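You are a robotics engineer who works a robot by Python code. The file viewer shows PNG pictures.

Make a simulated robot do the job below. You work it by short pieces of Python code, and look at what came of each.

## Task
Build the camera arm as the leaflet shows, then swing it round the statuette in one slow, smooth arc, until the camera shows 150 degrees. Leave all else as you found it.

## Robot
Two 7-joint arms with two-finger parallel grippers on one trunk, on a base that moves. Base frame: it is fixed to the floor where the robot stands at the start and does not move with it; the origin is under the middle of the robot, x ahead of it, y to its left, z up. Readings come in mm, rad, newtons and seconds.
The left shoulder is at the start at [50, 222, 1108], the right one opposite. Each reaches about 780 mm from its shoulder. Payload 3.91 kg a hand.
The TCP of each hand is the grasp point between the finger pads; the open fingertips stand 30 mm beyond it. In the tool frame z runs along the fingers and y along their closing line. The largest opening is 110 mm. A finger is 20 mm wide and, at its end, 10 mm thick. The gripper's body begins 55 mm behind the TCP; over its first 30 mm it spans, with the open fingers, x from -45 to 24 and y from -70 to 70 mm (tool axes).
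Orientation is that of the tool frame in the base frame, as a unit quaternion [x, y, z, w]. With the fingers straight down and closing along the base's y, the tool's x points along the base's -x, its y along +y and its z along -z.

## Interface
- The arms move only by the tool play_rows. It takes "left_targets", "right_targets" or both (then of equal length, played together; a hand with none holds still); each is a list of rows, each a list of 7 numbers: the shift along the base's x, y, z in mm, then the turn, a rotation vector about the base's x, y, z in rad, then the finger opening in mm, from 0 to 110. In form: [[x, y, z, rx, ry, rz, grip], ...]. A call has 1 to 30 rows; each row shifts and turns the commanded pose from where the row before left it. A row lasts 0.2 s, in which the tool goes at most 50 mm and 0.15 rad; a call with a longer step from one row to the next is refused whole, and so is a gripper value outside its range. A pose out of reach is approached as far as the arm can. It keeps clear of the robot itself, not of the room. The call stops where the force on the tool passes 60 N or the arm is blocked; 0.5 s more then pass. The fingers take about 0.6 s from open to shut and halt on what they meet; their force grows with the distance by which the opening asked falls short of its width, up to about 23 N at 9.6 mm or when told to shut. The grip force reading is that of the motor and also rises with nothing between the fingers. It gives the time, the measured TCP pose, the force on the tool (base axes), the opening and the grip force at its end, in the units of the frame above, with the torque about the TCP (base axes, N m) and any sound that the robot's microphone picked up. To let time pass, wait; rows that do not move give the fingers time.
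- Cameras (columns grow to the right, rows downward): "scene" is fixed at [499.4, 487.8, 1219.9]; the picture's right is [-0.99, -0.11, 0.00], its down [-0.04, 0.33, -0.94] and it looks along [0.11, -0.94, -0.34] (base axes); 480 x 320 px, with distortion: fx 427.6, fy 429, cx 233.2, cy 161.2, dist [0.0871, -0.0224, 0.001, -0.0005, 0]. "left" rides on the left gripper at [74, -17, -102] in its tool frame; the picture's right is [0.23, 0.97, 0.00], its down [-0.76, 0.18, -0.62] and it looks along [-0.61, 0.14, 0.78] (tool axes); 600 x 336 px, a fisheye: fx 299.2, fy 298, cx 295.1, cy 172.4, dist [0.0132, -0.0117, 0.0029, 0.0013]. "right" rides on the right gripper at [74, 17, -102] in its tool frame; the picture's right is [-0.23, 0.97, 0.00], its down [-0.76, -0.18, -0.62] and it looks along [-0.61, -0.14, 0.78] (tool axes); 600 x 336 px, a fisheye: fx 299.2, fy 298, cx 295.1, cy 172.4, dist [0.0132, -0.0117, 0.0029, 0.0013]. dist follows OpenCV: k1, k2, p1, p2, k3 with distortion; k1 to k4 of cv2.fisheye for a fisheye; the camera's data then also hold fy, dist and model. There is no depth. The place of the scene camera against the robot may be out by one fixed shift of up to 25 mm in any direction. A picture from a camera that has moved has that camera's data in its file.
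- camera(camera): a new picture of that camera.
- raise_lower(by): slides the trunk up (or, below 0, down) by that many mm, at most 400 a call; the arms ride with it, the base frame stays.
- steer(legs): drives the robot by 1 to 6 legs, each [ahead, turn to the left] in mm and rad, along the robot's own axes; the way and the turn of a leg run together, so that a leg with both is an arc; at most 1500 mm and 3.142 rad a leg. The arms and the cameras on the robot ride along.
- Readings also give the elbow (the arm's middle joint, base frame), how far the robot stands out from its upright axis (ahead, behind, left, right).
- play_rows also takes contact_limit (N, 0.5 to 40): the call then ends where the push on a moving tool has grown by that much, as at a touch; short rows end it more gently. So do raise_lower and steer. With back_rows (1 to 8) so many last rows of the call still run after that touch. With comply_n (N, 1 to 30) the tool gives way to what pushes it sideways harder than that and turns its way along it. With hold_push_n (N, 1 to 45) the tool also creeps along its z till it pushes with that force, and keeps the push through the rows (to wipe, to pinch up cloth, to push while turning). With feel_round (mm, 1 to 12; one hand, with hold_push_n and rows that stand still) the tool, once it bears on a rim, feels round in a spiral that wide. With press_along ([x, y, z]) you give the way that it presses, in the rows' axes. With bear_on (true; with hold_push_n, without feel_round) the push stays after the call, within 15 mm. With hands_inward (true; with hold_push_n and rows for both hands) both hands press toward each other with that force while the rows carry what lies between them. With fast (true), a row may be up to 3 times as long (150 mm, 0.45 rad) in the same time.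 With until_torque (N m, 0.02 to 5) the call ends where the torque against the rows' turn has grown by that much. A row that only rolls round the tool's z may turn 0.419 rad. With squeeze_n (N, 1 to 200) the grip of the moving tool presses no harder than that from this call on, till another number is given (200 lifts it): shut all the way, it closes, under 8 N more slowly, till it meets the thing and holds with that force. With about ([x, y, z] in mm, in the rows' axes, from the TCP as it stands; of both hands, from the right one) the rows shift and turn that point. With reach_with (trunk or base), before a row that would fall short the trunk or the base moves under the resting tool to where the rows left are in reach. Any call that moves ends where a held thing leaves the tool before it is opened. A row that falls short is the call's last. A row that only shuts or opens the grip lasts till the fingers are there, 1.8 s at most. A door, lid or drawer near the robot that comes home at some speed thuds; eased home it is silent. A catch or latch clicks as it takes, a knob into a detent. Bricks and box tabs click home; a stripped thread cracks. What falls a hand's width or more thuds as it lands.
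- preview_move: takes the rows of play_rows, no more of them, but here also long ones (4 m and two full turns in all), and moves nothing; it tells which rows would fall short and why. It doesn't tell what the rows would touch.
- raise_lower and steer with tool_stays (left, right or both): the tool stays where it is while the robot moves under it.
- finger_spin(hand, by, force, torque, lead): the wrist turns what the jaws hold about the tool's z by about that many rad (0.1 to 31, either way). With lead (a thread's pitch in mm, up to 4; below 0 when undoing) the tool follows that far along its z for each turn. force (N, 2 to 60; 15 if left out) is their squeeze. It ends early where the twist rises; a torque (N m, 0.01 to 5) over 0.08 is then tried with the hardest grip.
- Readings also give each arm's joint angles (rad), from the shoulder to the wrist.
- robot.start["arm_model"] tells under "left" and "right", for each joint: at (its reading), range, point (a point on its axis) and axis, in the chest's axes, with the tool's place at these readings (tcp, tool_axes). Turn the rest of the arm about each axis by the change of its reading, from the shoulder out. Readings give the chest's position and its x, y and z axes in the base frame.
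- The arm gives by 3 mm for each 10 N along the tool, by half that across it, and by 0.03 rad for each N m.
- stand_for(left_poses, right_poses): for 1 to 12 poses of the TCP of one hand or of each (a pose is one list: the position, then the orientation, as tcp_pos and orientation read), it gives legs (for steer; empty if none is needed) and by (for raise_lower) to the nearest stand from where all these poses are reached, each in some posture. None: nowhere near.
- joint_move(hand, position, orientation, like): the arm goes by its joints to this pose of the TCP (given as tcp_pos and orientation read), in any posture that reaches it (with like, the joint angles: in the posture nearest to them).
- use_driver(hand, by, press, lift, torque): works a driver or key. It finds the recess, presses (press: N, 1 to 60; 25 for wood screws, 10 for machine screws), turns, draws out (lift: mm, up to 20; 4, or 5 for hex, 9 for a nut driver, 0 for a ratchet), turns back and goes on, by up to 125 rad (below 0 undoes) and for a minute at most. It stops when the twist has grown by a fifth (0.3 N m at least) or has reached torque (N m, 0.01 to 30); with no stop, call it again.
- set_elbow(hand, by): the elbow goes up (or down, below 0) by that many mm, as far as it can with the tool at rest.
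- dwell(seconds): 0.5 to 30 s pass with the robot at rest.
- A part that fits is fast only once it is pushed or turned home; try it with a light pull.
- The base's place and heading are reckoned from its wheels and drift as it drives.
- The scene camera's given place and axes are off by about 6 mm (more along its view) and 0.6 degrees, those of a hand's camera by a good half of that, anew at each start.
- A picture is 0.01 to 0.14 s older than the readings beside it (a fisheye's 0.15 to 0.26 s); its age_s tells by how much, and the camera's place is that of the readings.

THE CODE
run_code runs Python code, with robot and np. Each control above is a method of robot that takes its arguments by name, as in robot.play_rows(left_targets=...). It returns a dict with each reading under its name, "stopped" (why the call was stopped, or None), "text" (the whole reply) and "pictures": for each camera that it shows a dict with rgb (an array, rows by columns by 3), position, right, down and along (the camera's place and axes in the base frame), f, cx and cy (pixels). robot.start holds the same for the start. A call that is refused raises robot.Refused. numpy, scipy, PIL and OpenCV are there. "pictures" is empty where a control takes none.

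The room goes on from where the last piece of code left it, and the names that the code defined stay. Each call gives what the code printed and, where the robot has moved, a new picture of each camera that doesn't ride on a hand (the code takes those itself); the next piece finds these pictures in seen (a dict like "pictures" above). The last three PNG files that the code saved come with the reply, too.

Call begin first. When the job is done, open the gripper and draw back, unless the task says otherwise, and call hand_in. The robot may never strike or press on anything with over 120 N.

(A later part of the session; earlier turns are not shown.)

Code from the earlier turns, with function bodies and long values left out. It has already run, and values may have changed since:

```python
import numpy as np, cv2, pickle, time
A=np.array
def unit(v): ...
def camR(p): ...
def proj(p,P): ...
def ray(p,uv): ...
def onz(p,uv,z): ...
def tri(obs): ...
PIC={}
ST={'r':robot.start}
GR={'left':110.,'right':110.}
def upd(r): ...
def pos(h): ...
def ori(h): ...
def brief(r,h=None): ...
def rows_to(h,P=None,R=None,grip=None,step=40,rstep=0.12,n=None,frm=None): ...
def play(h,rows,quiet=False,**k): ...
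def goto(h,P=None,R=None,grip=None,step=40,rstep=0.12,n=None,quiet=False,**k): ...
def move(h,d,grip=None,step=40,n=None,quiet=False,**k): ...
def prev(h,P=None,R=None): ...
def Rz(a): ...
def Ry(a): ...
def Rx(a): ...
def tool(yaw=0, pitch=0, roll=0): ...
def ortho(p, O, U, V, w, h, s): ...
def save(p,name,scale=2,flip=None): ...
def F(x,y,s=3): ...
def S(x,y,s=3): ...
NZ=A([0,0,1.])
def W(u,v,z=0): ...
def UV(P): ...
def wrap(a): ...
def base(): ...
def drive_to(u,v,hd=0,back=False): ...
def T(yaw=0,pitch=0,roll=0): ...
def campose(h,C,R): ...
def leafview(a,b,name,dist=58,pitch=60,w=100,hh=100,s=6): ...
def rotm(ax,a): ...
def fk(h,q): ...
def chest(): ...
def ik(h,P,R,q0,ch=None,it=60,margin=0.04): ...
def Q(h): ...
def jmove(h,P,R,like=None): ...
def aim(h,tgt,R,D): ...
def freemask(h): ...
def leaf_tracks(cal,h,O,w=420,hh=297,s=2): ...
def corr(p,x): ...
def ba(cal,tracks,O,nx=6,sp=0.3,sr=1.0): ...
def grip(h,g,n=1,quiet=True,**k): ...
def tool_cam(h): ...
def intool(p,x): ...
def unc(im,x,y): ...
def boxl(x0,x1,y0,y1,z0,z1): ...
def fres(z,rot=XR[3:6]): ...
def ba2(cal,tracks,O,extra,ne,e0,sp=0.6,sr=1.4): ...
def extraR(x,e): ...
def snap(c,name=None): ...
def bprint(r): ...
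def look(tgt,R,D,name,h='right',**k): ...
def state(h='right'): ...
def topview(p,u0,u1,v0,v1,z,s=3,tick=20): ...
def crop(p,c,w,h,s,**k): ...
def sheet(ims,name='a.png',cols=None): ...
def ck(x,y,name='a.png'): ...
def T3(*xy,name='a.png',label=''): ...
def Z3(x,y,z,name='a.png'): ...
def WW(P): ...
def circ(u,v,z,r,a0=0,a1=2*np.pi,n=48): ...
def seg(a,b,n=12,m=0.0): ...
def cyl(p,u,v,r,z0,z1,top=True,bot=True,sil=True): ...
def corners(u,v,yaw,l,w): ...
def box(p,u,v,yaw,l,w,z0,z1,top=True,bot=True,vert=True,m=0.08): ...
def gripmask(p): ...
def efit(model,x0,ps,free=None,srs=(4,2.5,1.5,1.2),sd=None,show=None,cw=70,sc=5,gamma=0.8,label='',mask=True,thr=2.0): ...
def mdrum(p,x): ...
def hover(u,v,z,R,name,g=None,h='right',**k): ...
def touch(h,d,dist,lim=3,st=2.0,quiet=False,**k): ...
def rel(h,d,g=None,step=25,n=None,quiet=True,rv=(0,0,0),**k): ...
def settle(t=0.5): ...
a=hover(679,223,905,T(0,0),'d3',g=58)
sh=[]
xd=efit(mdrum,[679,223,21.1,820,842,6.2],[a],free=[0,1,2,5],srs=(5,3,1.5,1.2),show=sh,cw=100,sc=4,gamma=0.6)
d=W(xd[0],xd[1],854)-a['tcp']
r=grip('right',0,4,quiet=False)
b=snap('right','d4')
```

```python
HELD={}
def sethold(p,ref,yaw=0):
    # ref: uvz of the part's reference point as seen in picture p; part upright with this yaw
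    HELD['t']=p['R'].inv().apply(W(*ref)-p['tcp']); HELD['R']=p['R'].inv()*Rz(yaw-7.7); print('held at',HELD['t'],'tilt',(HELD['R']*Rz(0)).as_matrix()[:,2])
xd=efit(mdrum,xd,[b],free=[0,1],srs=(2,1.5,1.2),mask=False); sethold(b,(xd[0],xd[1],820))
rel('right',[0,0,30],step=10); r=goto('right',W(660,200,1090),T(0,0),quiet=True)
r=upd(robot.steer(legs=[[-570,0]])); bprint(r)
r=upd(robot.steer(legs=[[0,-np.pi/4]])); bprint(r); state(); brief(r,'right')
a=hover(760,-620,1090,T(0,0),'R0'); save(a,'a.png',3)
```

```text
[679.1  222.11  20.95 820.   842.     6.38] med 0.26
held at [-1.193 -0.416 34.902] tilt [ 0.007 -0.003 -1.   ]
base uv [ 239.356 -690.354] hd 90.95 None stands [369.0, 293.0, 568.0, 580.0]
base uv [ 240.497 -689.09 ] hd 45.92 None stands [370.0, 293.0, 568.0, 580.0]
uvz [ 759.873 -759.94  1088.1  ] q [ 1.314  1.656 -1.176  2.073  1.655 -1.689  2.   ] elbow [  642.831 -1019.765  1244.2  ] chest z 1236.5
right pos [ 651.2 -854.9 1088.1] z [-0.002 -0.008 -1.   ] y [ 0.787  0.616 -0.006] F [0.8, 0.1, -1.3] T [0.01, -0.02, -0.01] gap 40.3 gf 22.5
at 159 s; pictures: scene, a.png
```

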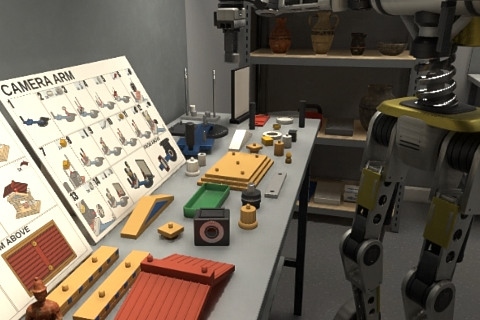

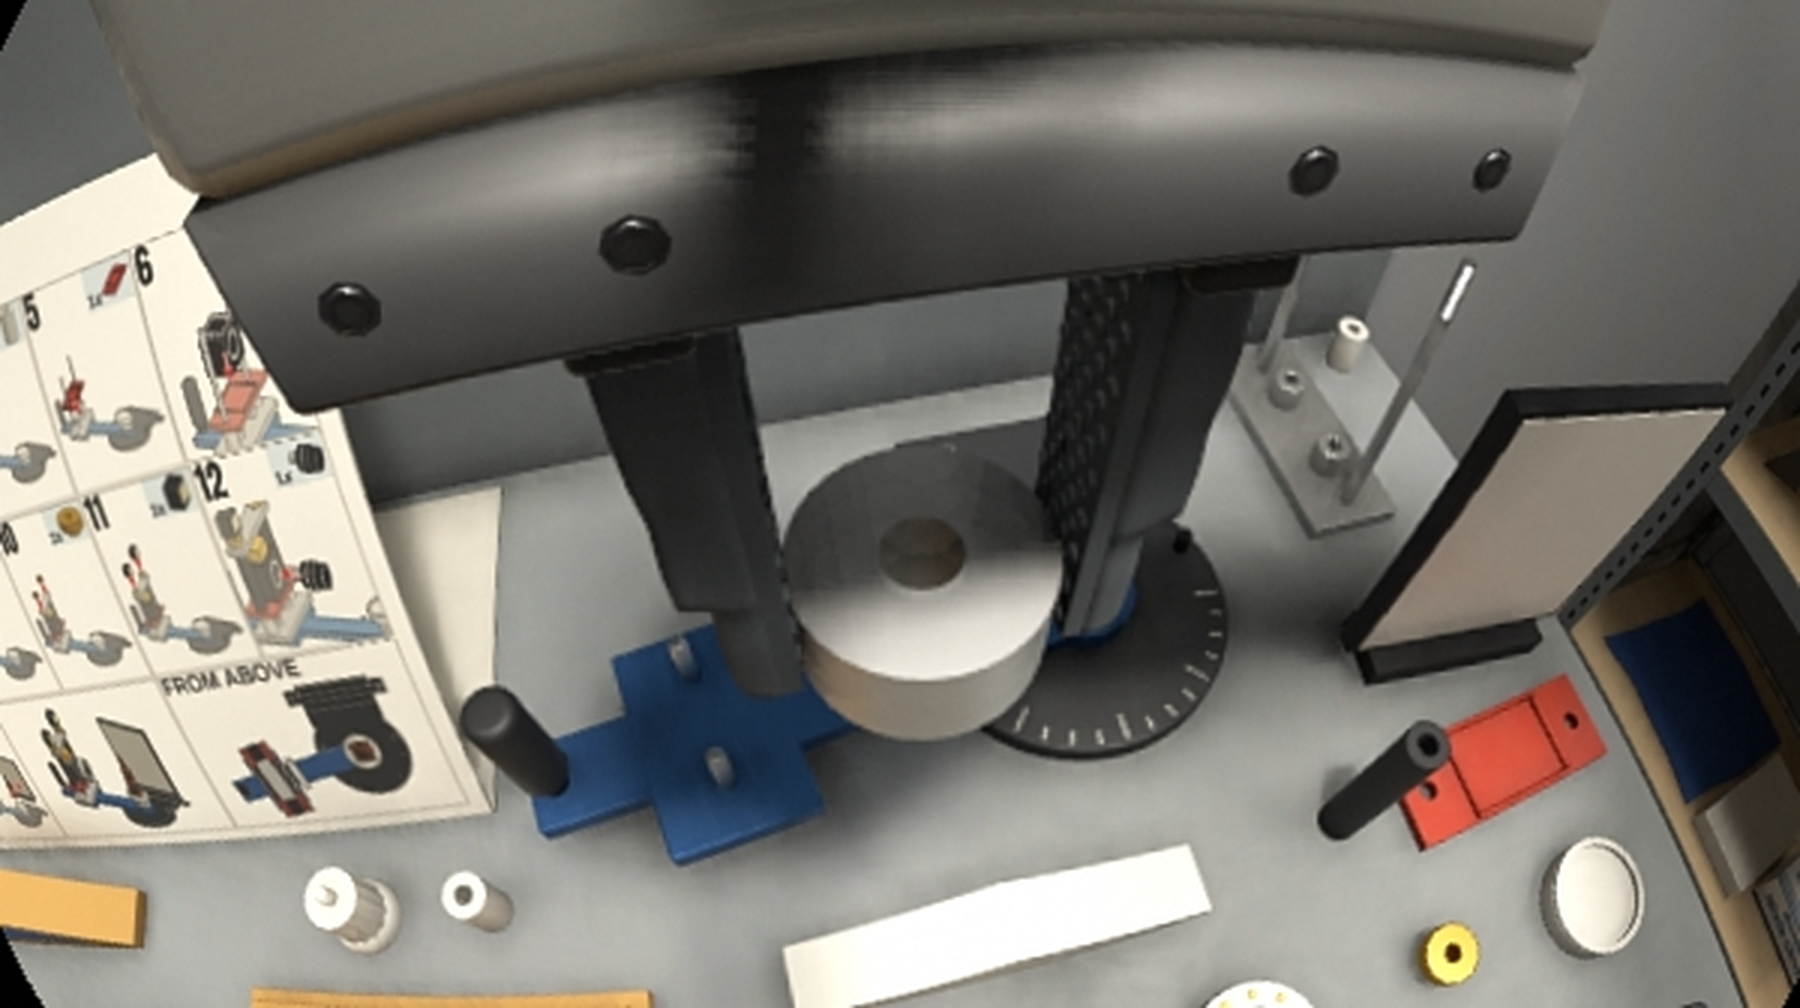

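```python
ps=[hover(865,-715,1010,T(0,0),'P0'),hover(865,-715,1010,T(70,0),'P1'),hover(865,-715,1010,T(140,0),'P2')]; state()
sheet([crop(p,proj(p,W(865,-715,850))[0],150,110,4,gamma=0.7) for p in ps])
```

```text
uvz [ 866.34  -714.465 1011.5  ] q [ 1.239  1.34  -1.278  1.562  1.497 -1.541 -1.431] elbow [ 697.719 -948.064 1214.5  ] chest z 1233.3
at 168 s; pictures: scene, a.png
```

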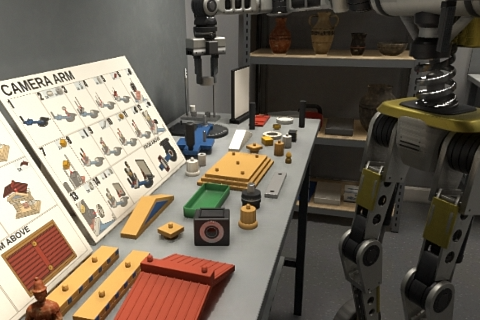

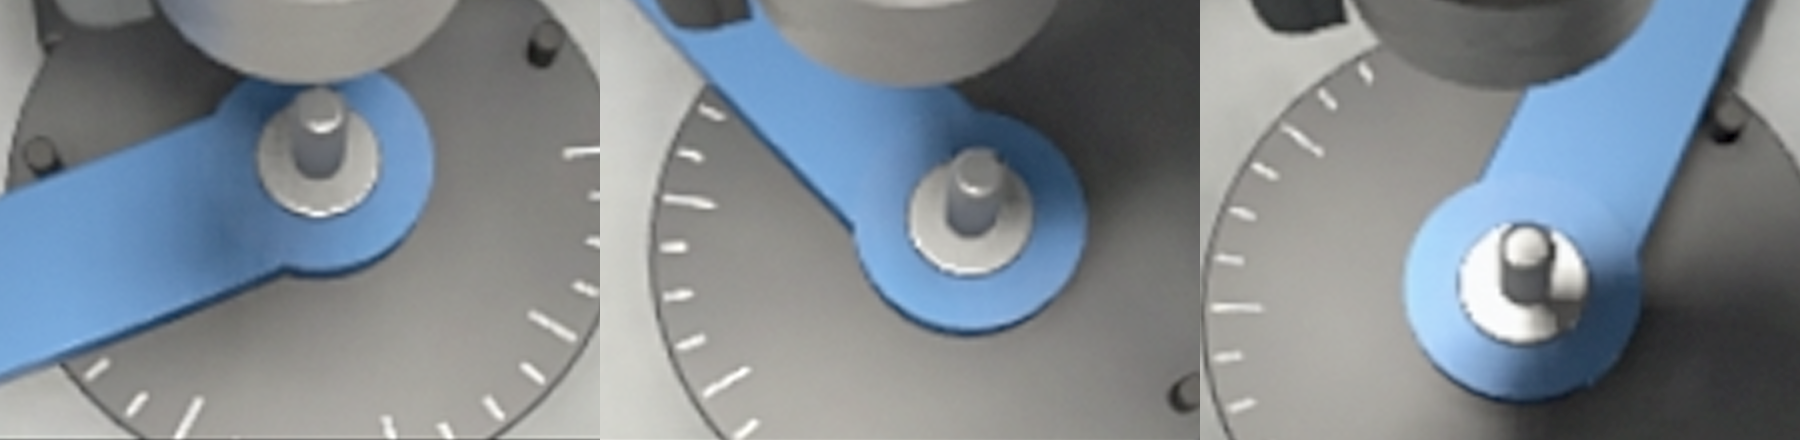

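```python
t=T3((320,108),(976,170),(1527,245),label='pin top'); c=T3((319,157),(970,216),(1523,283),label='collar')
def mpin(p,x):  # u v rpin ztop rcollar zcollar
    cc=UV(p['position']); a=np.arctan2(cc[1]-x[1],cc[0]-x[0])
    return cyl(p,x[0],x[1],x[2],x[5],x[3]-2,top=False)+[circ(x[0],x[1],x[5],x[4],a-2.4,a+2.4),circ(x[0],x[1],x[6],x[7],a+0.0,a+0.01,3)][:1]
sh=[]; xp=efit(mpin,[c[0],c[1],5.5,t[2],14,c[2],0,0],ps,free=[0,1,2,4,5],srs=(3,2,1.2),show=sh,cw=60,sc=6); sheet(sh)
for p in ps: efit(mpin,xp,[p],free=[0,1],srs=(2,1.5,1.2))
```

```text
pin top [ 878.055 -723.079  880.432] err 0.5
collar [ 878.267 -723.529  848.734] err 0.4
 [ 878.29 -723.3     5.58  880.43   13.48  848.93    0.      0.  ] med 0.21
 [ 877.97 -723.23    5.58  880.43   13.48  848.93    0.      0.  ] med 0.2
 [ 878.68 -723.07    5.58  880.43   13.48  848.93    0.      0.  ] med 0.16
 [ 878.2  -723.52    5.58  880.43   13.48  848.93    0.      0.  ] med 0.16
at 168 s; pictures: a.png
```

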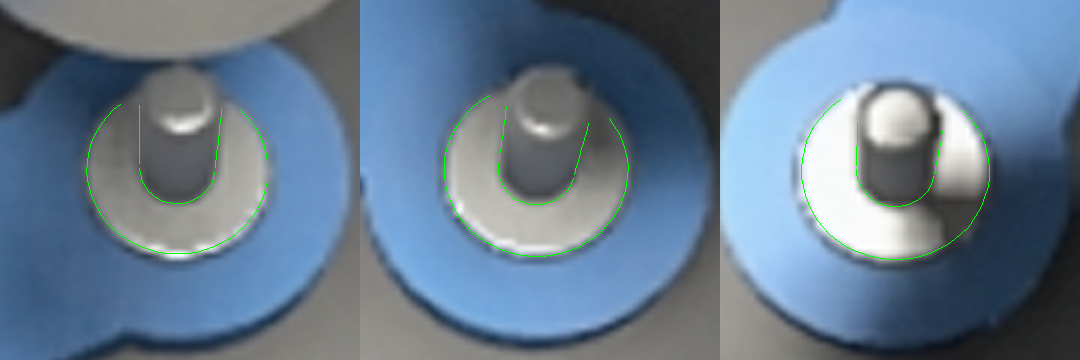

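```python
def heldpose(ref,yaw):
    R=Rz(yaw-7.7)*HELD['R'].inv(); return W(*ref)-R.apply(HELD['t']),R
def heldnow(h='right'):
    R=ori(h); M=(Rz(7.7)*R*HELD['R']).as_matrix()
    return UV(pos(h)+R.apply(HELD['t'])),np.degrees(np.arctan2(M[1,0],M[0,0])),M[:2,2]
def align(P,R,it=2,gain=0.7,h='right',**k):
    r=goto(h,P,R,quiet=True,**k)
    if 'out of reach' in r['text']: brief(r,h)
    for i in range(it):
        p1,R1=pos(h),ori(h); settle(); p2,R2=pos(h),ori(h)
        d=A(P)-(p1+p2)/2; rv=((R*R1.inv()).as_rotvec()+(R*R2.inv()).as_rotvec())/2
        if np.linalg.norm(d)<0.8 and np.linalg.norm(rv)<0.003: break
        rel(h,d*gain,rv=rv*gain)
    return ST['r']
def to_held(ref,yaw,**k):
    r=align(*heldpose(ref,yaw),**k); print('held',*heldnow()); return r
def down(dist,lim=4,st=2.0,**k):
    n=int(np.ceil(dist/st)); rows=[[0,0,-dist/n,0,0,0,GR['right']]]*n
    r=play('right',rows,quiet=True,contact_limit=lim,**k) if False else None
    for i in range(0,n,30):
        r=upd(robot.play_rows(right_targets=rows[i:i+30],contact_limit=lim,**k))
        if r['stopped']: break
    rep(r); return r
def rep(r,h='right'):
    hn=heldnow(h)
    print('held',hn[0],round(hn[1],1),hn[2],'tcp z',r[h+'_tcp_pos'][2],'F',UV(r[h+'_wrist_force']).round(1),'T',UV(r[h+'_torque']).round(2),'gap',r[h+'_finger_gap'],'STOP' if r['stopped'] else '')
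    for l in r['text'].split('\n'):
        if not any(l.startswith(x) for x in ['left_','right_','clock','trunk travel','robot x','stands out','chest','right joints allow','left joints allow']): print('  >',l[:230].replace('; the commanded pose now lies on the row\'s line, as far along as the tool got',''))
PIV=A([878.3,-723.3])
to_held((*PIV,960),70); to_held((*PIV,890),70,step=20)
r=down(36,4,1.5)
```

```text
held [ 878.397 -723.332  960.391] 70.06472243399571 [-0.003  0.005]
held [ 877.854 -722.271  890.489] 70.06437692895798 [0.    0.005]
held [ 878.964 -721.052  855.088] 70.1 [0.001 0.003] tcp z 890.0 F [ 0.4 -0.2 -0.8] T [0.01 0.01 0.02] gap 40.3
at 181 s; pictures: scene
```

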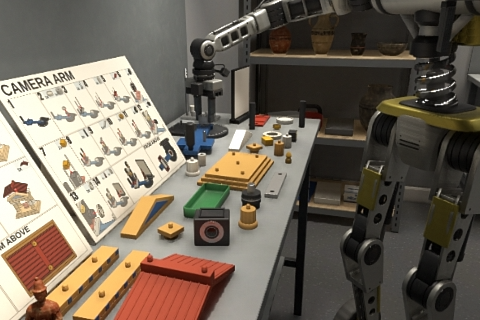

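```python
r=down(12,10,1.0); rep(settle())
a=snap('right'); sheet([crop(a,proj(a,W(*PIV,865))[0],170,130,4,gamma=0.7)])
```

```text
held [ 878.857 -721.575  848.19 ] 70.1 [0.001 0.001] tcp z 883.1 F [-1.2 -1.5  8.8] T [0.05 0.07 0.05] gap 40.3 
held [ 878.844 -721.476  848.19 ] 70.1 [0.001 0.001] tcp z 883.1 F [-0.9 -1.6  9.2] T [-0.01  0.07  0.  ] gap 40.3
at 184 s; pictures: scene, a.png
```

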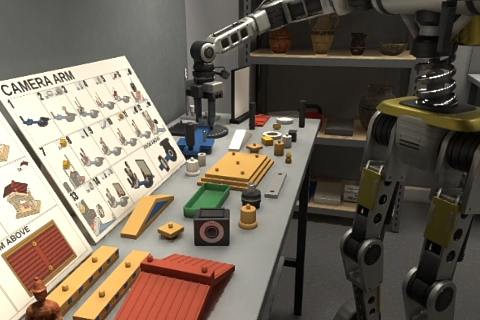

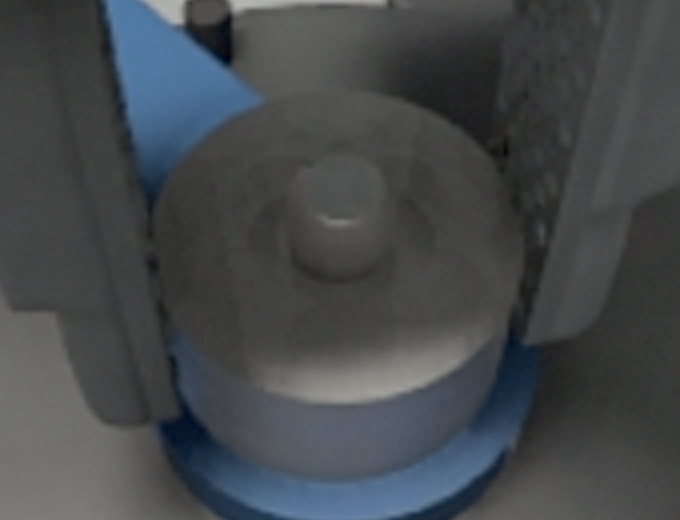

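```python
r=down(4,12,1.0); rep(settle())
for i in range(5):
    r=rel('right',[0,0,2.0],n=2); rep(r)
    if r['right_wrist_force'][2]<-4: break
```

```text
held [ 878.913 -721.533  848.193] 70.0 [-0.001 -0.001] tcp z 883.1 F [-1.8 -2.8 15.9] T [-0.08  0.16  0.04] gap 40.3 
held [ 878.899 -721.434  848.093] 70.0 [-0.001 -0.001] tcp z 883.0 F [-1.4 -2.5 16. ] T [-0.03  0.17  0.04] gap 40.3 
held [ 878.899 -721.434  848.093] 70.0 [-0.001 -0.001] tcp z 883.0 F [-1.  -2.2 14.9] T [-0.02  0.09  0.01] gap 40.3 
held [ 878.889 -721.532  848.09 ] 70.0 [-0.     0.002] tcp z 883.0 F [ 0.2 -1.9  8.2] T [ 0.02  0.05 -0.01] gap 40.3 
held [ 878.889 -721.532  848.09 ] 70.0 [-0.     0.002] tcp z 883.0 F [ 0.1 -1.9  7.1] T [0.08 0.02 0.  ] gap 40.3 
held [ 878.889 -721.532  848.19 ] 70.0 [-0.     0.002] tcp z 883.1 F [-0.2 -0.2  1.5] T [ 0.02 -0.01 -0.04] gap 40.3 
held [ 878.821 -721.476  848.288] 70.0 [0.001 0.003] tcp z 883.2 F [ 0.6  0.7 -1.5] T [ 0.06 -0.05  0.02] gap 40.3
at 188 s; pictures: scene
```

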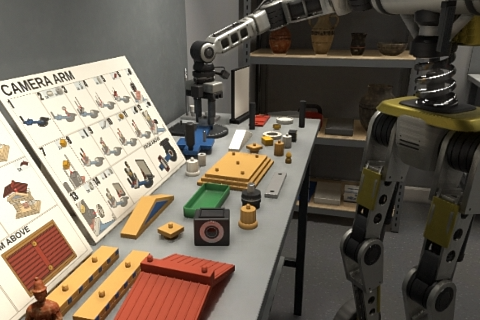

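```python
for i in range(3):
    r=rel('right',[0,0,2.0],n=2); rep(r)
    if r['right_wrist_force'][2]<-5: break
```

```text
held [ 878.392 -722.039  851.788] 70.0 [0.001 0.003] tcp z 886.7 F [-0.6  0.2 -0.9] T [-0.03 -0.    0.  ] gap 40.3 
held [ 879.033 -721.549  852.888] 70.0 [0.001 0.003] tcp z 887.8 F [ 0.  -0.2 -1.6] T [ 0.04 -0.    0.  ] gap 40.3 
held [ 879.416 -721.396  855.288] 70.0 [0.001 0.003] tcp z 890.2 F [ 0.3  0.7 -0.8] T [ 0.01 -0.02 -0.02] gap 40.3
at 190 s; pictures: scene
```

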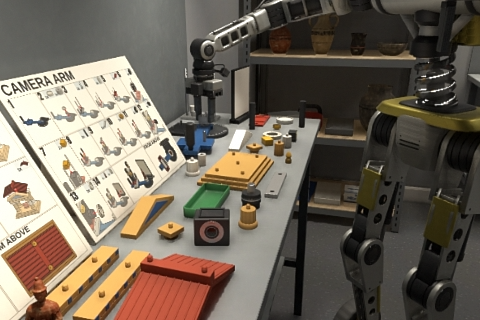

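```python
r=down(12,4,1.5)
grip('right',60,3); rel('right',[0,0,60],step=20); r=goto('right',W(860,-723,1080),T(0,0),grip=110,quiet=True)
ps=[hover(830,-880,1080,T(0,0),'S0'),hover(700,-850,1060,T(0,0),'S1'),hover(680,-690,1020,T(0,0),'S2')]; state()
save(ps[0],'a.png',2); save(ps[1],'b.png',2); save(ps[2],'c.png',2)
```

```text
held [ 879.392 -722.711  846.388] 70.0 [0.001 0.003] tcp z 881.3 F [ 1.1 -1.2 -0.8] T [ 0.01  0.   -0.02] gap 40.3 STOP
  > stopped in row 7 (right hand): the force on the tool changed by as much as was asked
uvz [ 679.499 -688.666 1019.8  ] q [ 1.14   1.456 -1.213  2.302  1.491 -1.548  1.639] elbow [ 679.505 -976.057 1217.6  ] chest z 1232.9
at 202 s; pictures: scene, a.png, b.png, c.png
```

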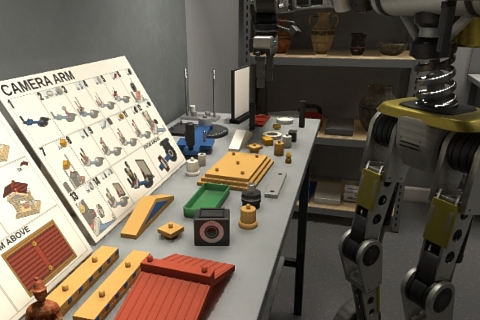

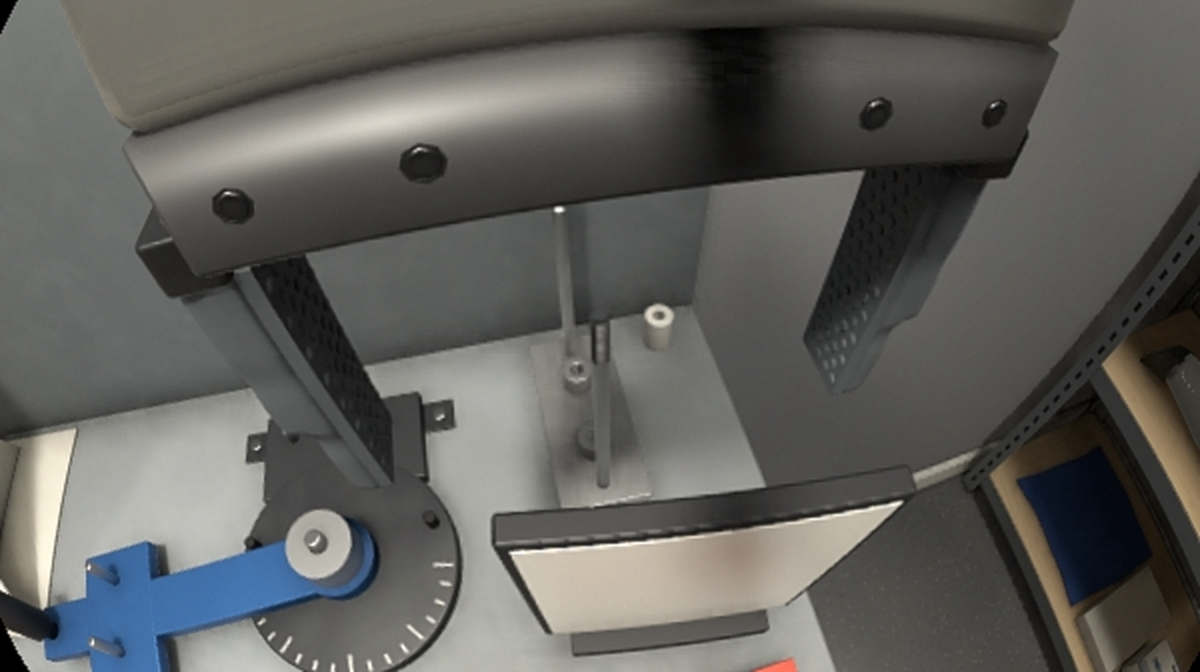

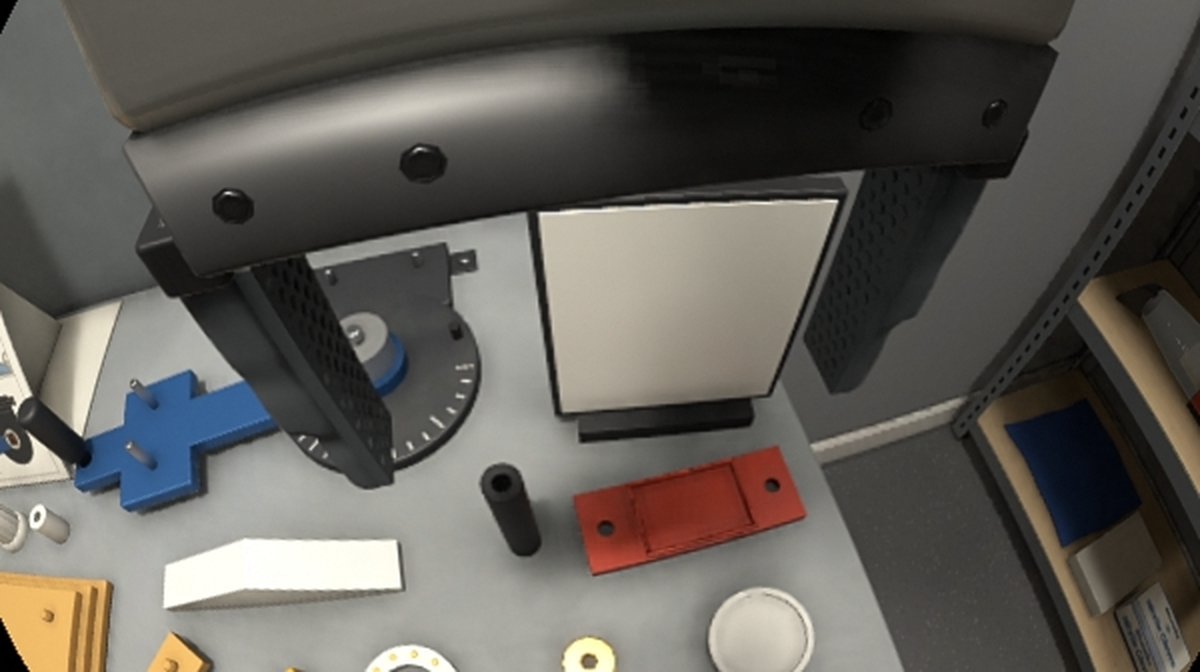

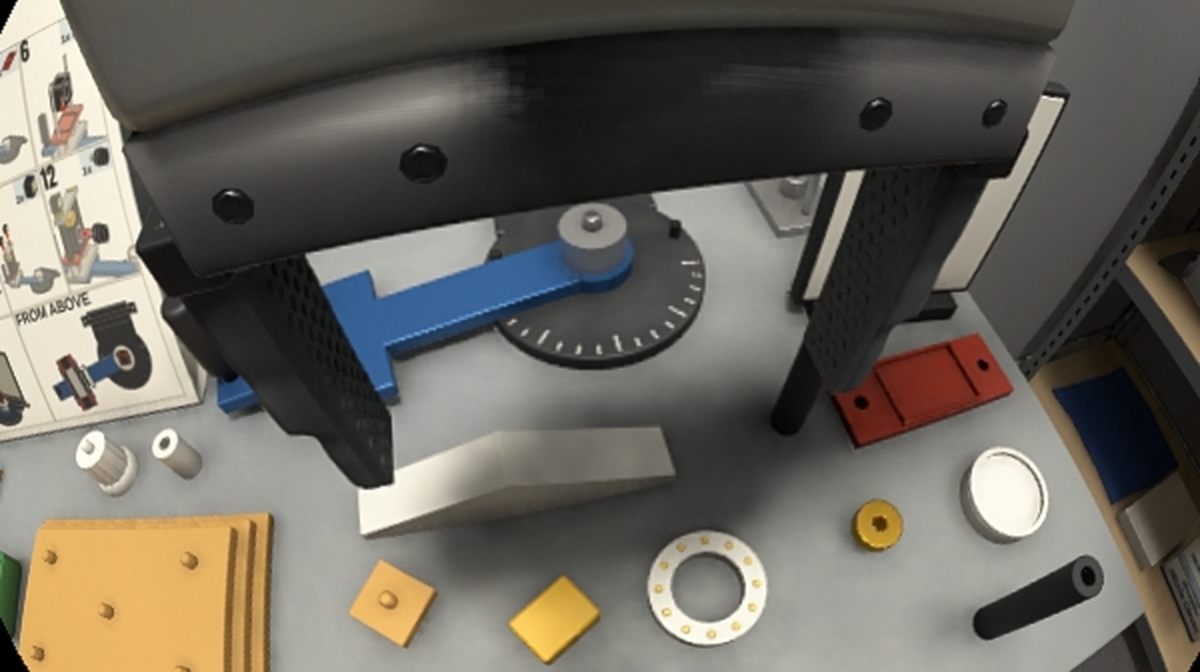

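```python
S0,S1,S2,R0=[PIC[k] for k in ('S0','S1','S2','R0')]
def TT(label,*o):
    X,e=tri([(p,F(x,y,s)) for p,x,y,s in o]); print(label,UV(X).round(1),'err',np.abs(A(e)).max()); return UV(X)
TT('dish',(S1,762,636,2),(S2,1006,492,2),(R0,1596,895,3))
TT('tube1 top',(S1,502,483,2),(R0,1428,745,3))
print('tube1 foot',UV(onz(S1,F(524,541,2),820)),'tube2 foot',UV(onz(S2,F(990,624,2),820)))
TT('nutR',(S1,589,660,2),(S2,879,523,2),(R0,1452,953,3))
TT('red hole1',(S1,606,528,2),(S2,861,402,2),(R0,1429,791,3))
TT('red hole2',(S1,772,485,2),(S2,983,365,2),(R0,1571,720,3))
TT('screen TL',(S0,496,545,2),(S1,528,212,2),(R0,1520,415,3))
TT('screen TR',(S0,914,490,2),(S1,847,193,2),(S2,1069,95,2))
TT('screen foot L',(S0,572,653,2),(S1,580,441,2),(R0,1368,684,3))
TT('screen foot R',(S0,766,630,2),(S1,753,421,2),(S2,951,314,2),(R0,1541,648,3))
TT('rod near top',(S0,600,322,2),(R0,1468,264,3))
TT('rod near foot',(S0,603,483,2),(R0,1350,498,3))
TT('rod far foot',(S0,570,360,2),(R0,1268,365,3))
TT('spacer2 top',(S0,659,316,2),(R0,1354,328,3))
TT('boss far',(S0,577,369,2),(R0,1290,379,3))
TT('spacer1 top',(S1,38,517,2),(S2,166,444,2),(R0,463,894,3))
TT('handle top',(S1,30,410,2),(R0,488,710,3))
TT('pinA top',(S0,92,567,2),(S1,135,384,2),(R0,679,647,3))
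TT('pinB top',(S0,93,642,2),(S1,131,446,2),(R0,716,758,3))
TT('gable apex',(S1,246,538,2),(S2,499,432,2))
TT('gable end',(S1,399,540,2),(S2,659,427,2),(R0,1187,845,3))
TT('gable end',(S1,403,588,2),(S2,676,474,2),(R0,1211,908,3))
TT('gable end',(S1,165,610,2),(S2,362,537,2))
TT('arm corner',(S1,120,500,2),(R0,672,848,3))
TT('arm corner low',(S1,131,511,2),(R0,683,864,3))
print('wall',UV(onz(S0,F(692,305,2),820)),UV(onz(S0,F(400,358,2),820)),UV(onz(S0,F(100,418,2),820)))
```

```text
dish [ 655.2 -924.9  827.6] err 1.2
tube1 top [ 744.7 -809.6  906.9] err 0.4
tube1 foot [ 745.178 -809.081  820.   ] tube2 foot [ 587.329 -880.911  820.   ]
nutR [ 665.9 -831.7  832.1] err 1.1
red hole1 [ 739.9 -857.2  827.7] err 0.7
red hole2 [ 741.6 -960.9  828. ] err 1.0
screen TL [ 815.8 -841.2 1003.1] err 3.0
screen TR [ 799.5 -978.6 1003.3] err 3.0
screen foot L [ 802.8 -852.8  824.3] err 2.3
screen foot R [ 787.1 -963.1  828.7] err 2.0
rod near top [ 901.4 -890.2  996.1] err 0.4
rod near foot [ 900.7 -890.7  837.7] err 1.1
rod far foot [ 996.4 -887.6  842.7] err 0.9
spacer2 top [1008.4 -954.7  855.1] err 0.6
boss far [ 980.1 -890.6  849.7] err 0.8
spacer1 top [ 787.  -438.3  846.7] err 0.3
handle top [ 835.8 -479.7  911.3] err 0.3
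pinA top [ 871.6 -546.8  874.5] err 0.7
pinB top [ 820.3 -556.5  875.3] err 1.4
gable apex [ 754.  -650.1  859. ] err 1.0
gable end [ 755.5 -735.4  825.5] err 0.5
gable end [ 725.4 -735.8  826.3] err 0.6
gable end [ 722.  -565.1  826.3] err 0.3
arm corner [ 795.7 -529.9  846.9] err 0.3
arm corner low [ 792.5 -531.1  834.5] err 0.1
wall [1042.104 -993.722  820.   ] [1040.472 -761.963  820.   ] [1033.449 -463.535  820.   ]
at 202 s; pictures: none, as the robot has not moved
```

```python
r=goto('right',W(680,-900,1060),T(0,0),grip=72,quiet=True)
ps=[hover(660,-925,1000,T(-50,0),'D0'),hover(660,-925,1000,T(40,0),'D1'),hover(657,-925,960,T(0,0),'D2')]; state()
def mdish(p,x): return cyl(p,x[0],x[1],x[2],x[3],x[4])
sh=[]; xd=efit(mdish,[654,-925,26,820,834],ps,srs=(5,3,2,1.2),sd=[5,5,3,0.5,5],show=sh,cw=100,sc=5); sheet(sh)
```

```text
uvz [ 657.585 -925.135  959.9  ] q [ 1.185  2.321 -1.768  2.346  1.419 -1.044  0.848] elbow [  474.236 -1095.335  1297.1  ] chest z 1230.8
 [ 654.33 -922.44   28.31  828.9   826.98] med 0.19
at 212 s; pictures: scene, a.png
```

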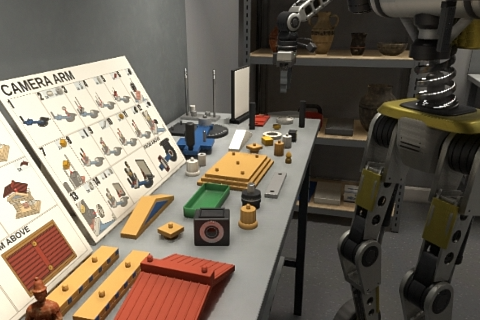

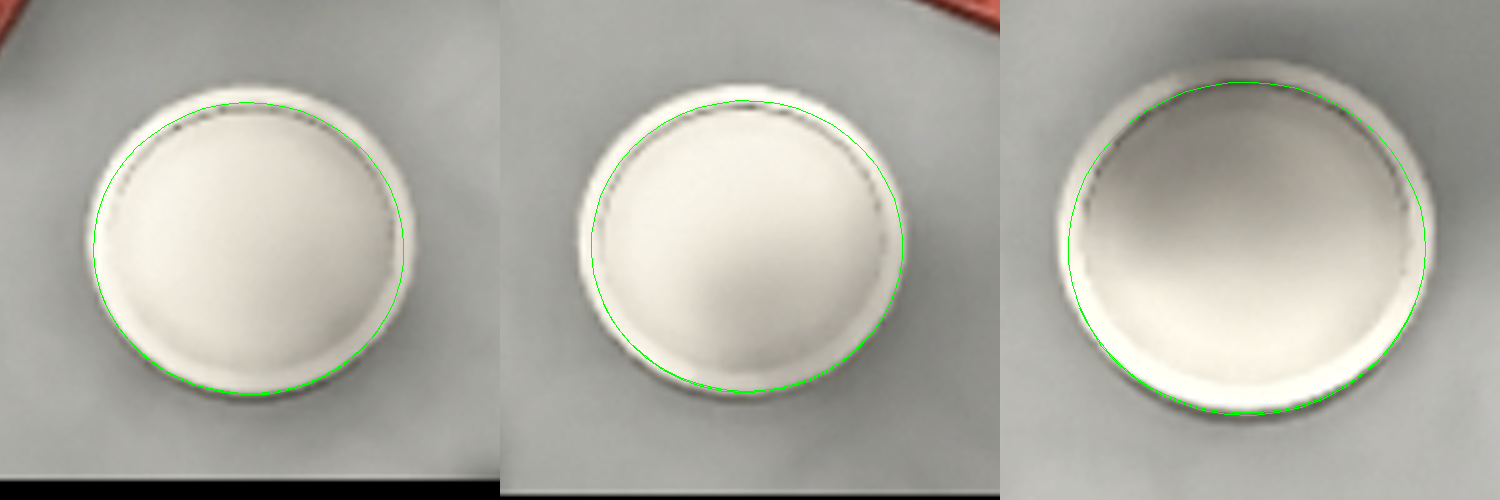

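```python
def mdish(p,x):
    cc=UV(p['position']); a=np.arctan2(cc[1]-x[1],cc[0]-x[0])
    return [circ(x[0],x[1],x[4],x[2]),circ(x[0],x[1],x[4],x[5],a+2.0,a+2*np.pi-2.0,24),circ(x[0],x[1],x[3],x[2],a-.7,a+.7,14)]
sh=[]; xd=efit(mdish,[653,-922.5,29,820,835,26],ps,free=[0,1,2,4,5],srs=(2,1.5,1.2),show=sh,cw=90,sc=5)
sh.append(crop(S2,proj(S2,W(653,-922,830))[0],56,56,8,lines=mdish(S2,xd))); sheet(sh)
for p in ps: efit(mdish,xd,[p],free=[0,1],srs=(2,1.5,1.2))
```

```text
[ 653.9  -922.21   28.79  820.    836.02   25.4 ] med 0.19
 [ 653.96 -922.22   28.79  820.    836.02   25.4 ] med 0.09
 [ 653.24 -922.05   28.79  820.    836.02   25.4 ] med 0.15
 [ 654.06 -922.19   28.79  820.    836.02   25.4 ] med 0.17
at 212 s; pictures: a.png
```

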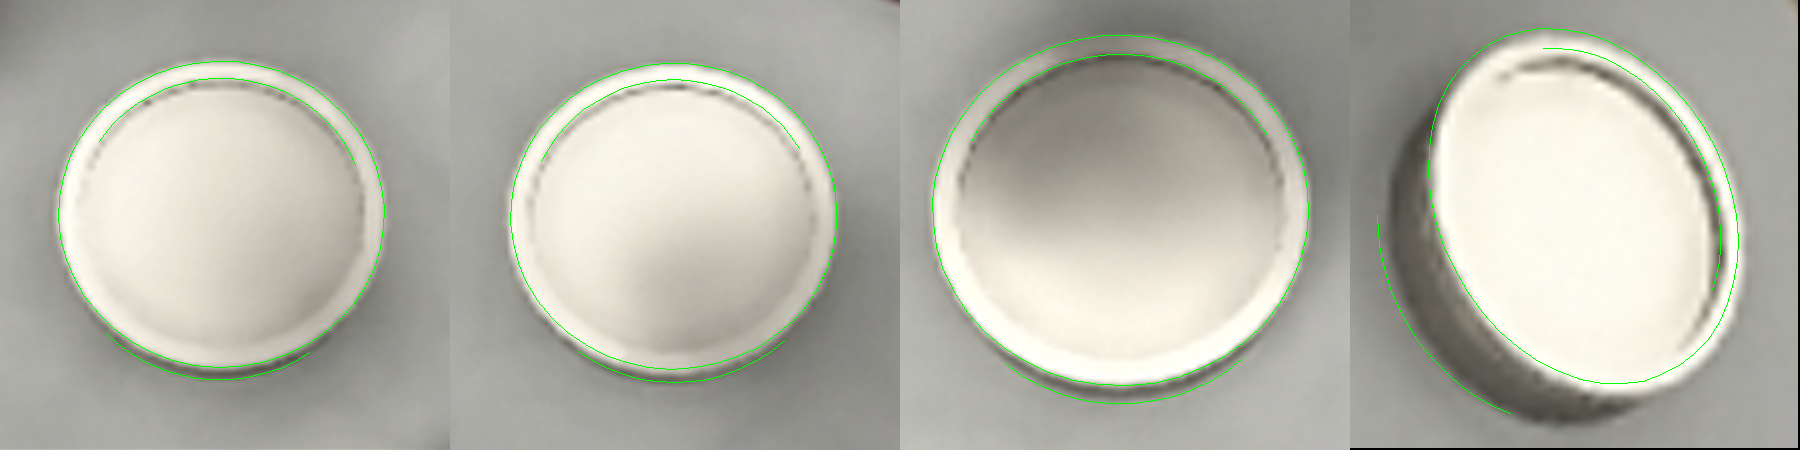

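```python
def descend_to(p,target,hold=8,lim=5):
    d=W(*target)-p['tcp']; print('corr',UV(d))
    rel('right',[d[0],d[1],-min(5,-d[2]/4)]); dz=-d[2]-min(5,-d[2]/4)
    n=int(np.ceil(dz/5)); r=rel('right',[0,0,-dz],n=n,contact_limit=lim)
    print('at',UV(pos('right')),'tz',ori('right').as_matrix()[:,2],'F',r['right_wrist_force']); return r
def hov(u,v,z,R,name=None,g=None):
    align(W(u,v,z),R,grip=g); settle(); return snap('right',name)
a=hov(654,-922,895,T(0,0),g=76)
sh=[]; xd=efit(mdish,xd,[a],free=[0,1],srs=(3,2,1.2),show=sh,cw=130,sc=3)
r=descend_to(a,(xd[0],xd[1],852.5))
r=grip('right',0,4,quiet=False); settle()
b=snap('right'); xd=efit(mdish,xd,[b],free=[0,1],srs=(3,2,1.2),show=sh,cw=130,sc=3); sheet(sh); sethold(b,(xd[0],xd[1],820))
```

```text
[ 652.43 -922.35   28.79  820.    836.02   25.4 ] med 0.25
corr [ -0.554   0.827 -43.056]
at [ 654.247 -921.348  851.4  ] tz [ 0.     0.004 -1.   ] F [0.4, -0.8, 0.2]
right pos [  524.9 -1000.7   851.4] z [ 0.     0.004 -1.   ] y [0.138 0.99  0.004] F [0.4, -0.6, 0.0] T [-0.02, -0.01, 0.02] gap 56.6 gf 22.8
  > right joints allow a turn about the tool's z of: [2.269, -6.283]
 [ 653.59 -921.25   28.79  820.    836.02   25.4 ] med 0.29
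held at [ 0.616 -0.011 32.203] tilt [ 0.     0.004 -1.   ]
at 219 s; pictures: scene, a.png
```

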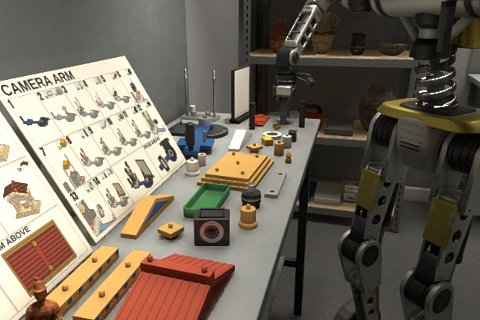

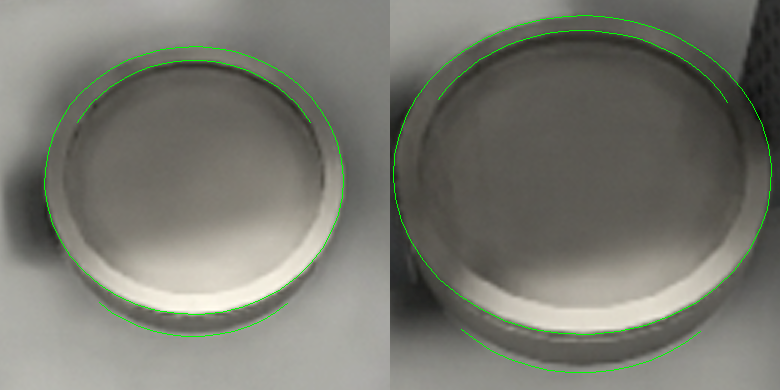

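```python
rel('right',[0,0,40],step=15); r=goto('right',W(680,-900,1060),T(0,0),quiet=True)
PIV=A([878.5,-722.7])
r=goto('right',W(870,-720,1060),T(40,0),quiet=True)
to_held((*PIV,930),40); to_held((*PIV,886),40,step=15)
r=down(22,4,1.0)
```

```text
held [ 879.13  -721.717  929.697] 40.19620023836893 [-0.004  0.005]
held [ 877.71  -722.551  885.697] 40.08612695187533 [-0.003  0.003]
held [ 879.243 -722.08   868.797] 40.1 [-0.002  0.001] tcp z 901.0 F [-0.2  0.7  0.4] T [ 0.01  0.03 -0.01] gap 56.6 STOP
  > stopped in row 20 (right hand): the force on the tool changed by as much as was asked
at 234 s; pictures: scene
```

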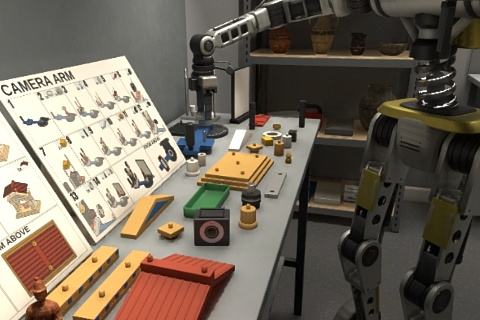

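```python
r=down(14,12,1.0)
grip('right',78,3); rel('right',[0,0,70],step=20); a=snap('right')
sh=[]; efit(mdish,[*PIV,28.8,869,885,25.4],[a],free=[0,1],srs=(3,2,1.2),show=sh,cw=120,sc=4)
r=goto('right',W(860,-723,1090),T(0,0),grip=110,quiet=True)
ps=[hover(920,-870,1080,T(0,0),'RP0'),hover(900,-850,1080,T(-60,0),'RP1'),hover(915,-900,1080,T(50,0),'RP2')]; state()
sheet(sh,'b.png')
sheet([crop(p,proj(p,W(950,-900,890))[0],150,190,4,gamma=0.8) for p in ps])
```

```text
held [ 879.388 -721.941  868.696] 40.1 [-0.004  0.   ] tcp z 900.9 F [ 0.3 -0.1  3.3] T [0.04 0.04 0.02] gap 56.6 STOP
  > stopped in row 7 (right hand): the force on the tool changed by as much as was asked
 [ 879.15 -721.94   28.8   869.    885.     25.4 ] med 0.3
uvz [ 914.887 -899.63  1079.6  ] q [ 1.08   1.623 -0.981  1.288  1.569 -1.672 -0.401] elbow [  649.904 -1010.13   1241.7  ] chest z 1231.7
at 249 s; pictures: scene, b.png, a.png
```

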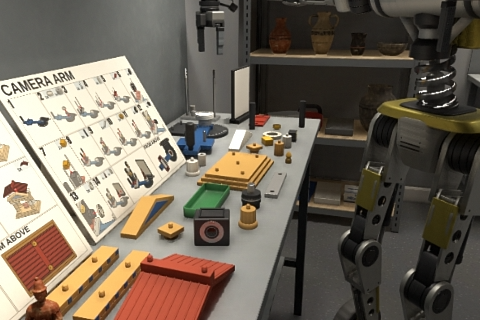

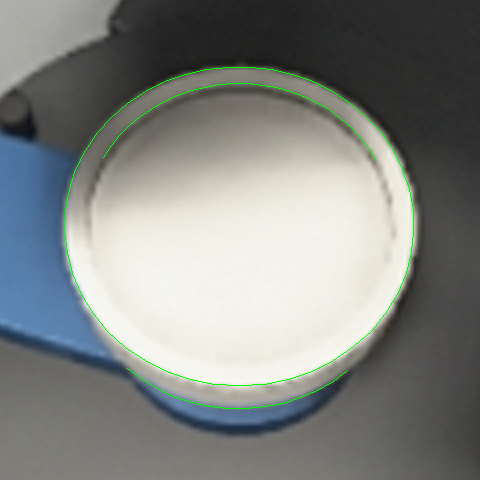

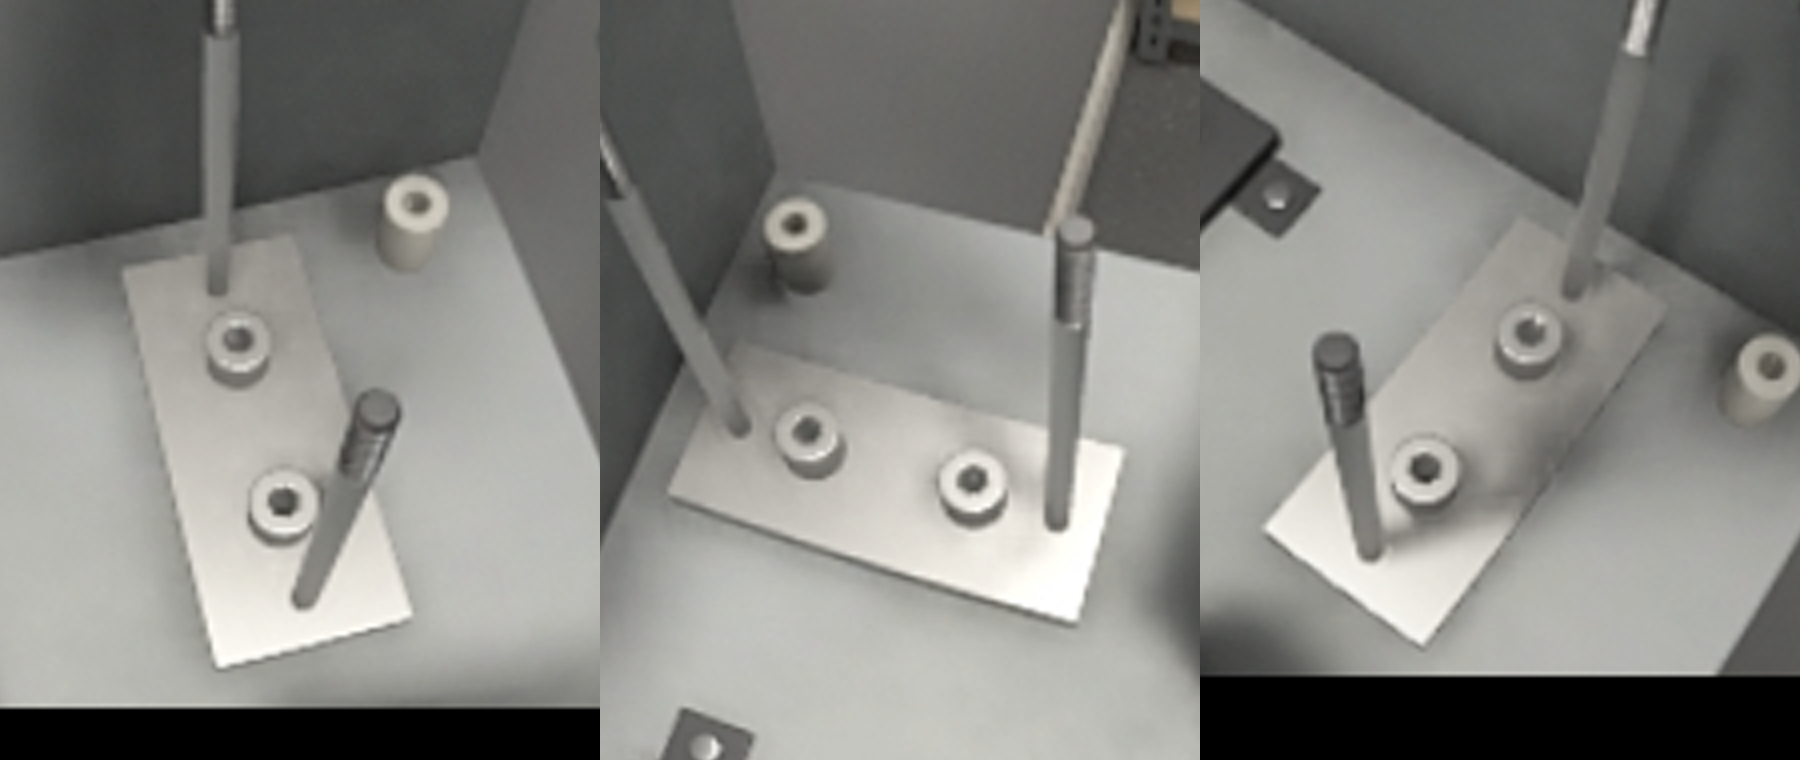

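```python
b1=T3((238,339),(807,430),(1530,331),label='boss far'); b2=T3((283,501),(972,481),(1426,467),label='boss near')
T3((376,408),(1078,232),(1337,350),label='rod near top'); T3((303,600),(1057,524),(1371,552),label='rod near foot'); T3((218,289),(740,430),(1572,293),label='rod far foot')
T3((362,468),(1072,314),(1345,412),label='thread end')
for xy in [((219,667),(1078,621),(1266,527)),((412,616),(1124,450),(1423,645)),((123,269),(669,492),(1520,217))]: T3(*xy,label='corner')
T3((417,203),(795,223),(1772,366),label='spacer2')
for i,(x,y) in enumerate([(476,157),(778,172),(0,258),(1400,130),(1800,372)]): print('wall',Z3(x,y,820))
RPs=ps
r=goto('right',W(860,-700,1090),T(0,0),quiet=True)
ps=[hover(835,-550,1000,T(0,0),'C0'),hover(840,-560,1000,T(80,0),'C1'),hover(830,-550,1000,T(-60,0),'C2')]; state()
sheet([crop(p,proj(p,W(845,-535,865))[0],200,170,3,gamma=0.8) for p in ps])
```

```text
boss far [ 980.977 -892.435  847.491] err 0.5
boss near [ 929.468 -892.69   846.342] err 0.7
rod near top [ 903.268 -892.807  996.088] err 1.2
rod near foot [ 903.269 -892.94   827.587] err 0.6
rod far foot [1008.15  -892.679  826.075] err 0.5
thread end [ 902.829 -893.239  964.512] err 1.0
corner [ 889.411 -864.836  829.716] err 1.1
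corner [ 889.957 -921.593  829.327] err 0.6
corner [1020.185 -864.213  829.075] err 0.6
spacer2 [1011.455 -958.184  850.574] err 0.3
wall [1039.73  -995.115  820.   ]
wall [1038.195 -993.171  820.   ]
wall [1038.276 -825.201  820.   ]
wall [1027.613 -809.039  820.   ]
Traceback (most recent call last):
  File "code45", line 7, in <module>
    for i,(x,y) in enumerate([(476,157),(778,172),(0,258),(1400,130),(1800,372)]): print('wall',Z3(x,y,820))
                                                                                                ~~^^^^^^^^^
  File "code26", line 17, in Z3
    def Z3(x,y,z,name='a.png'): return UV(onz(*ck(x,y,name),z))
                                               ~~^^^^^^^^^^
  File "code26", line 13, in ck
    ims,w,h,cols=SH[name]; im=ims[int(y//h)*cols+int(x//w)]
                              ~~~^^^^^^^^^^^^^^^^^^^^^^^^^^
IndexError: list index out of range
at 249 s; pictures: none, as the robot has not moved
```

```python
RPs=ps
def mplate(p,x): # u v yaw l w z0 z1 bossd bossr bossz holer
    c,s=np.cos(np.radians(x[2])),np.sin(np.radians(x[2])); out=box(p,x[0],x[1],x[2],x[3],x[4],x[5],x[6],bot=False,vert=False)
    for sg in (1,-1):
        out+=[circ(x[0]+sg*c*x[7],x[1]+sg*s*x[7],x[9],x[8],n=30),circ(x[0]+sg*c*x[7],x[1]+sg*s*x[7],x[9],x[10],n=16)]
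    return out
sh=[]; xr=efit(mplate,[955.2,-892.7,0,130,56,820,828.5,26,10.5,846.5,4.6],RPs,free=[0,1,2,3,4,6,7,8,9,10],srs=(2,1.5,1.2),show=sh,cw=130,sc=3); sheet(sh,'b.png')
r=goto('right',W(860,-700,1090),T(0,0),quiet=True)
ps=[hover(835,-550,1000,T(0,0),'C0'),hover(840,-560,1000,T(80,0),'C1'),hover(830,-550,1000,T(-60,0),'C2')]; state()
sheet([crop(p,proj(p,W(845,-535,865))[0],200,170,3,gamma=0.8) for p in ps])
```

```text
[ 955.17 -892.72    0.42  131.04   56.69  820.    829.88   25.91    9.35  845.96    4.27] med 0.26
uvz [ 831.344 -549.668 1001.2  ] q [ 1.112  0.822 -0.969  1.379  1.222 -1.749  2.283] elbow [ 721.908 -813.51  1145.   ] chest z 1230.6
at 262 s; pictures: scene, b.png, a.png
```

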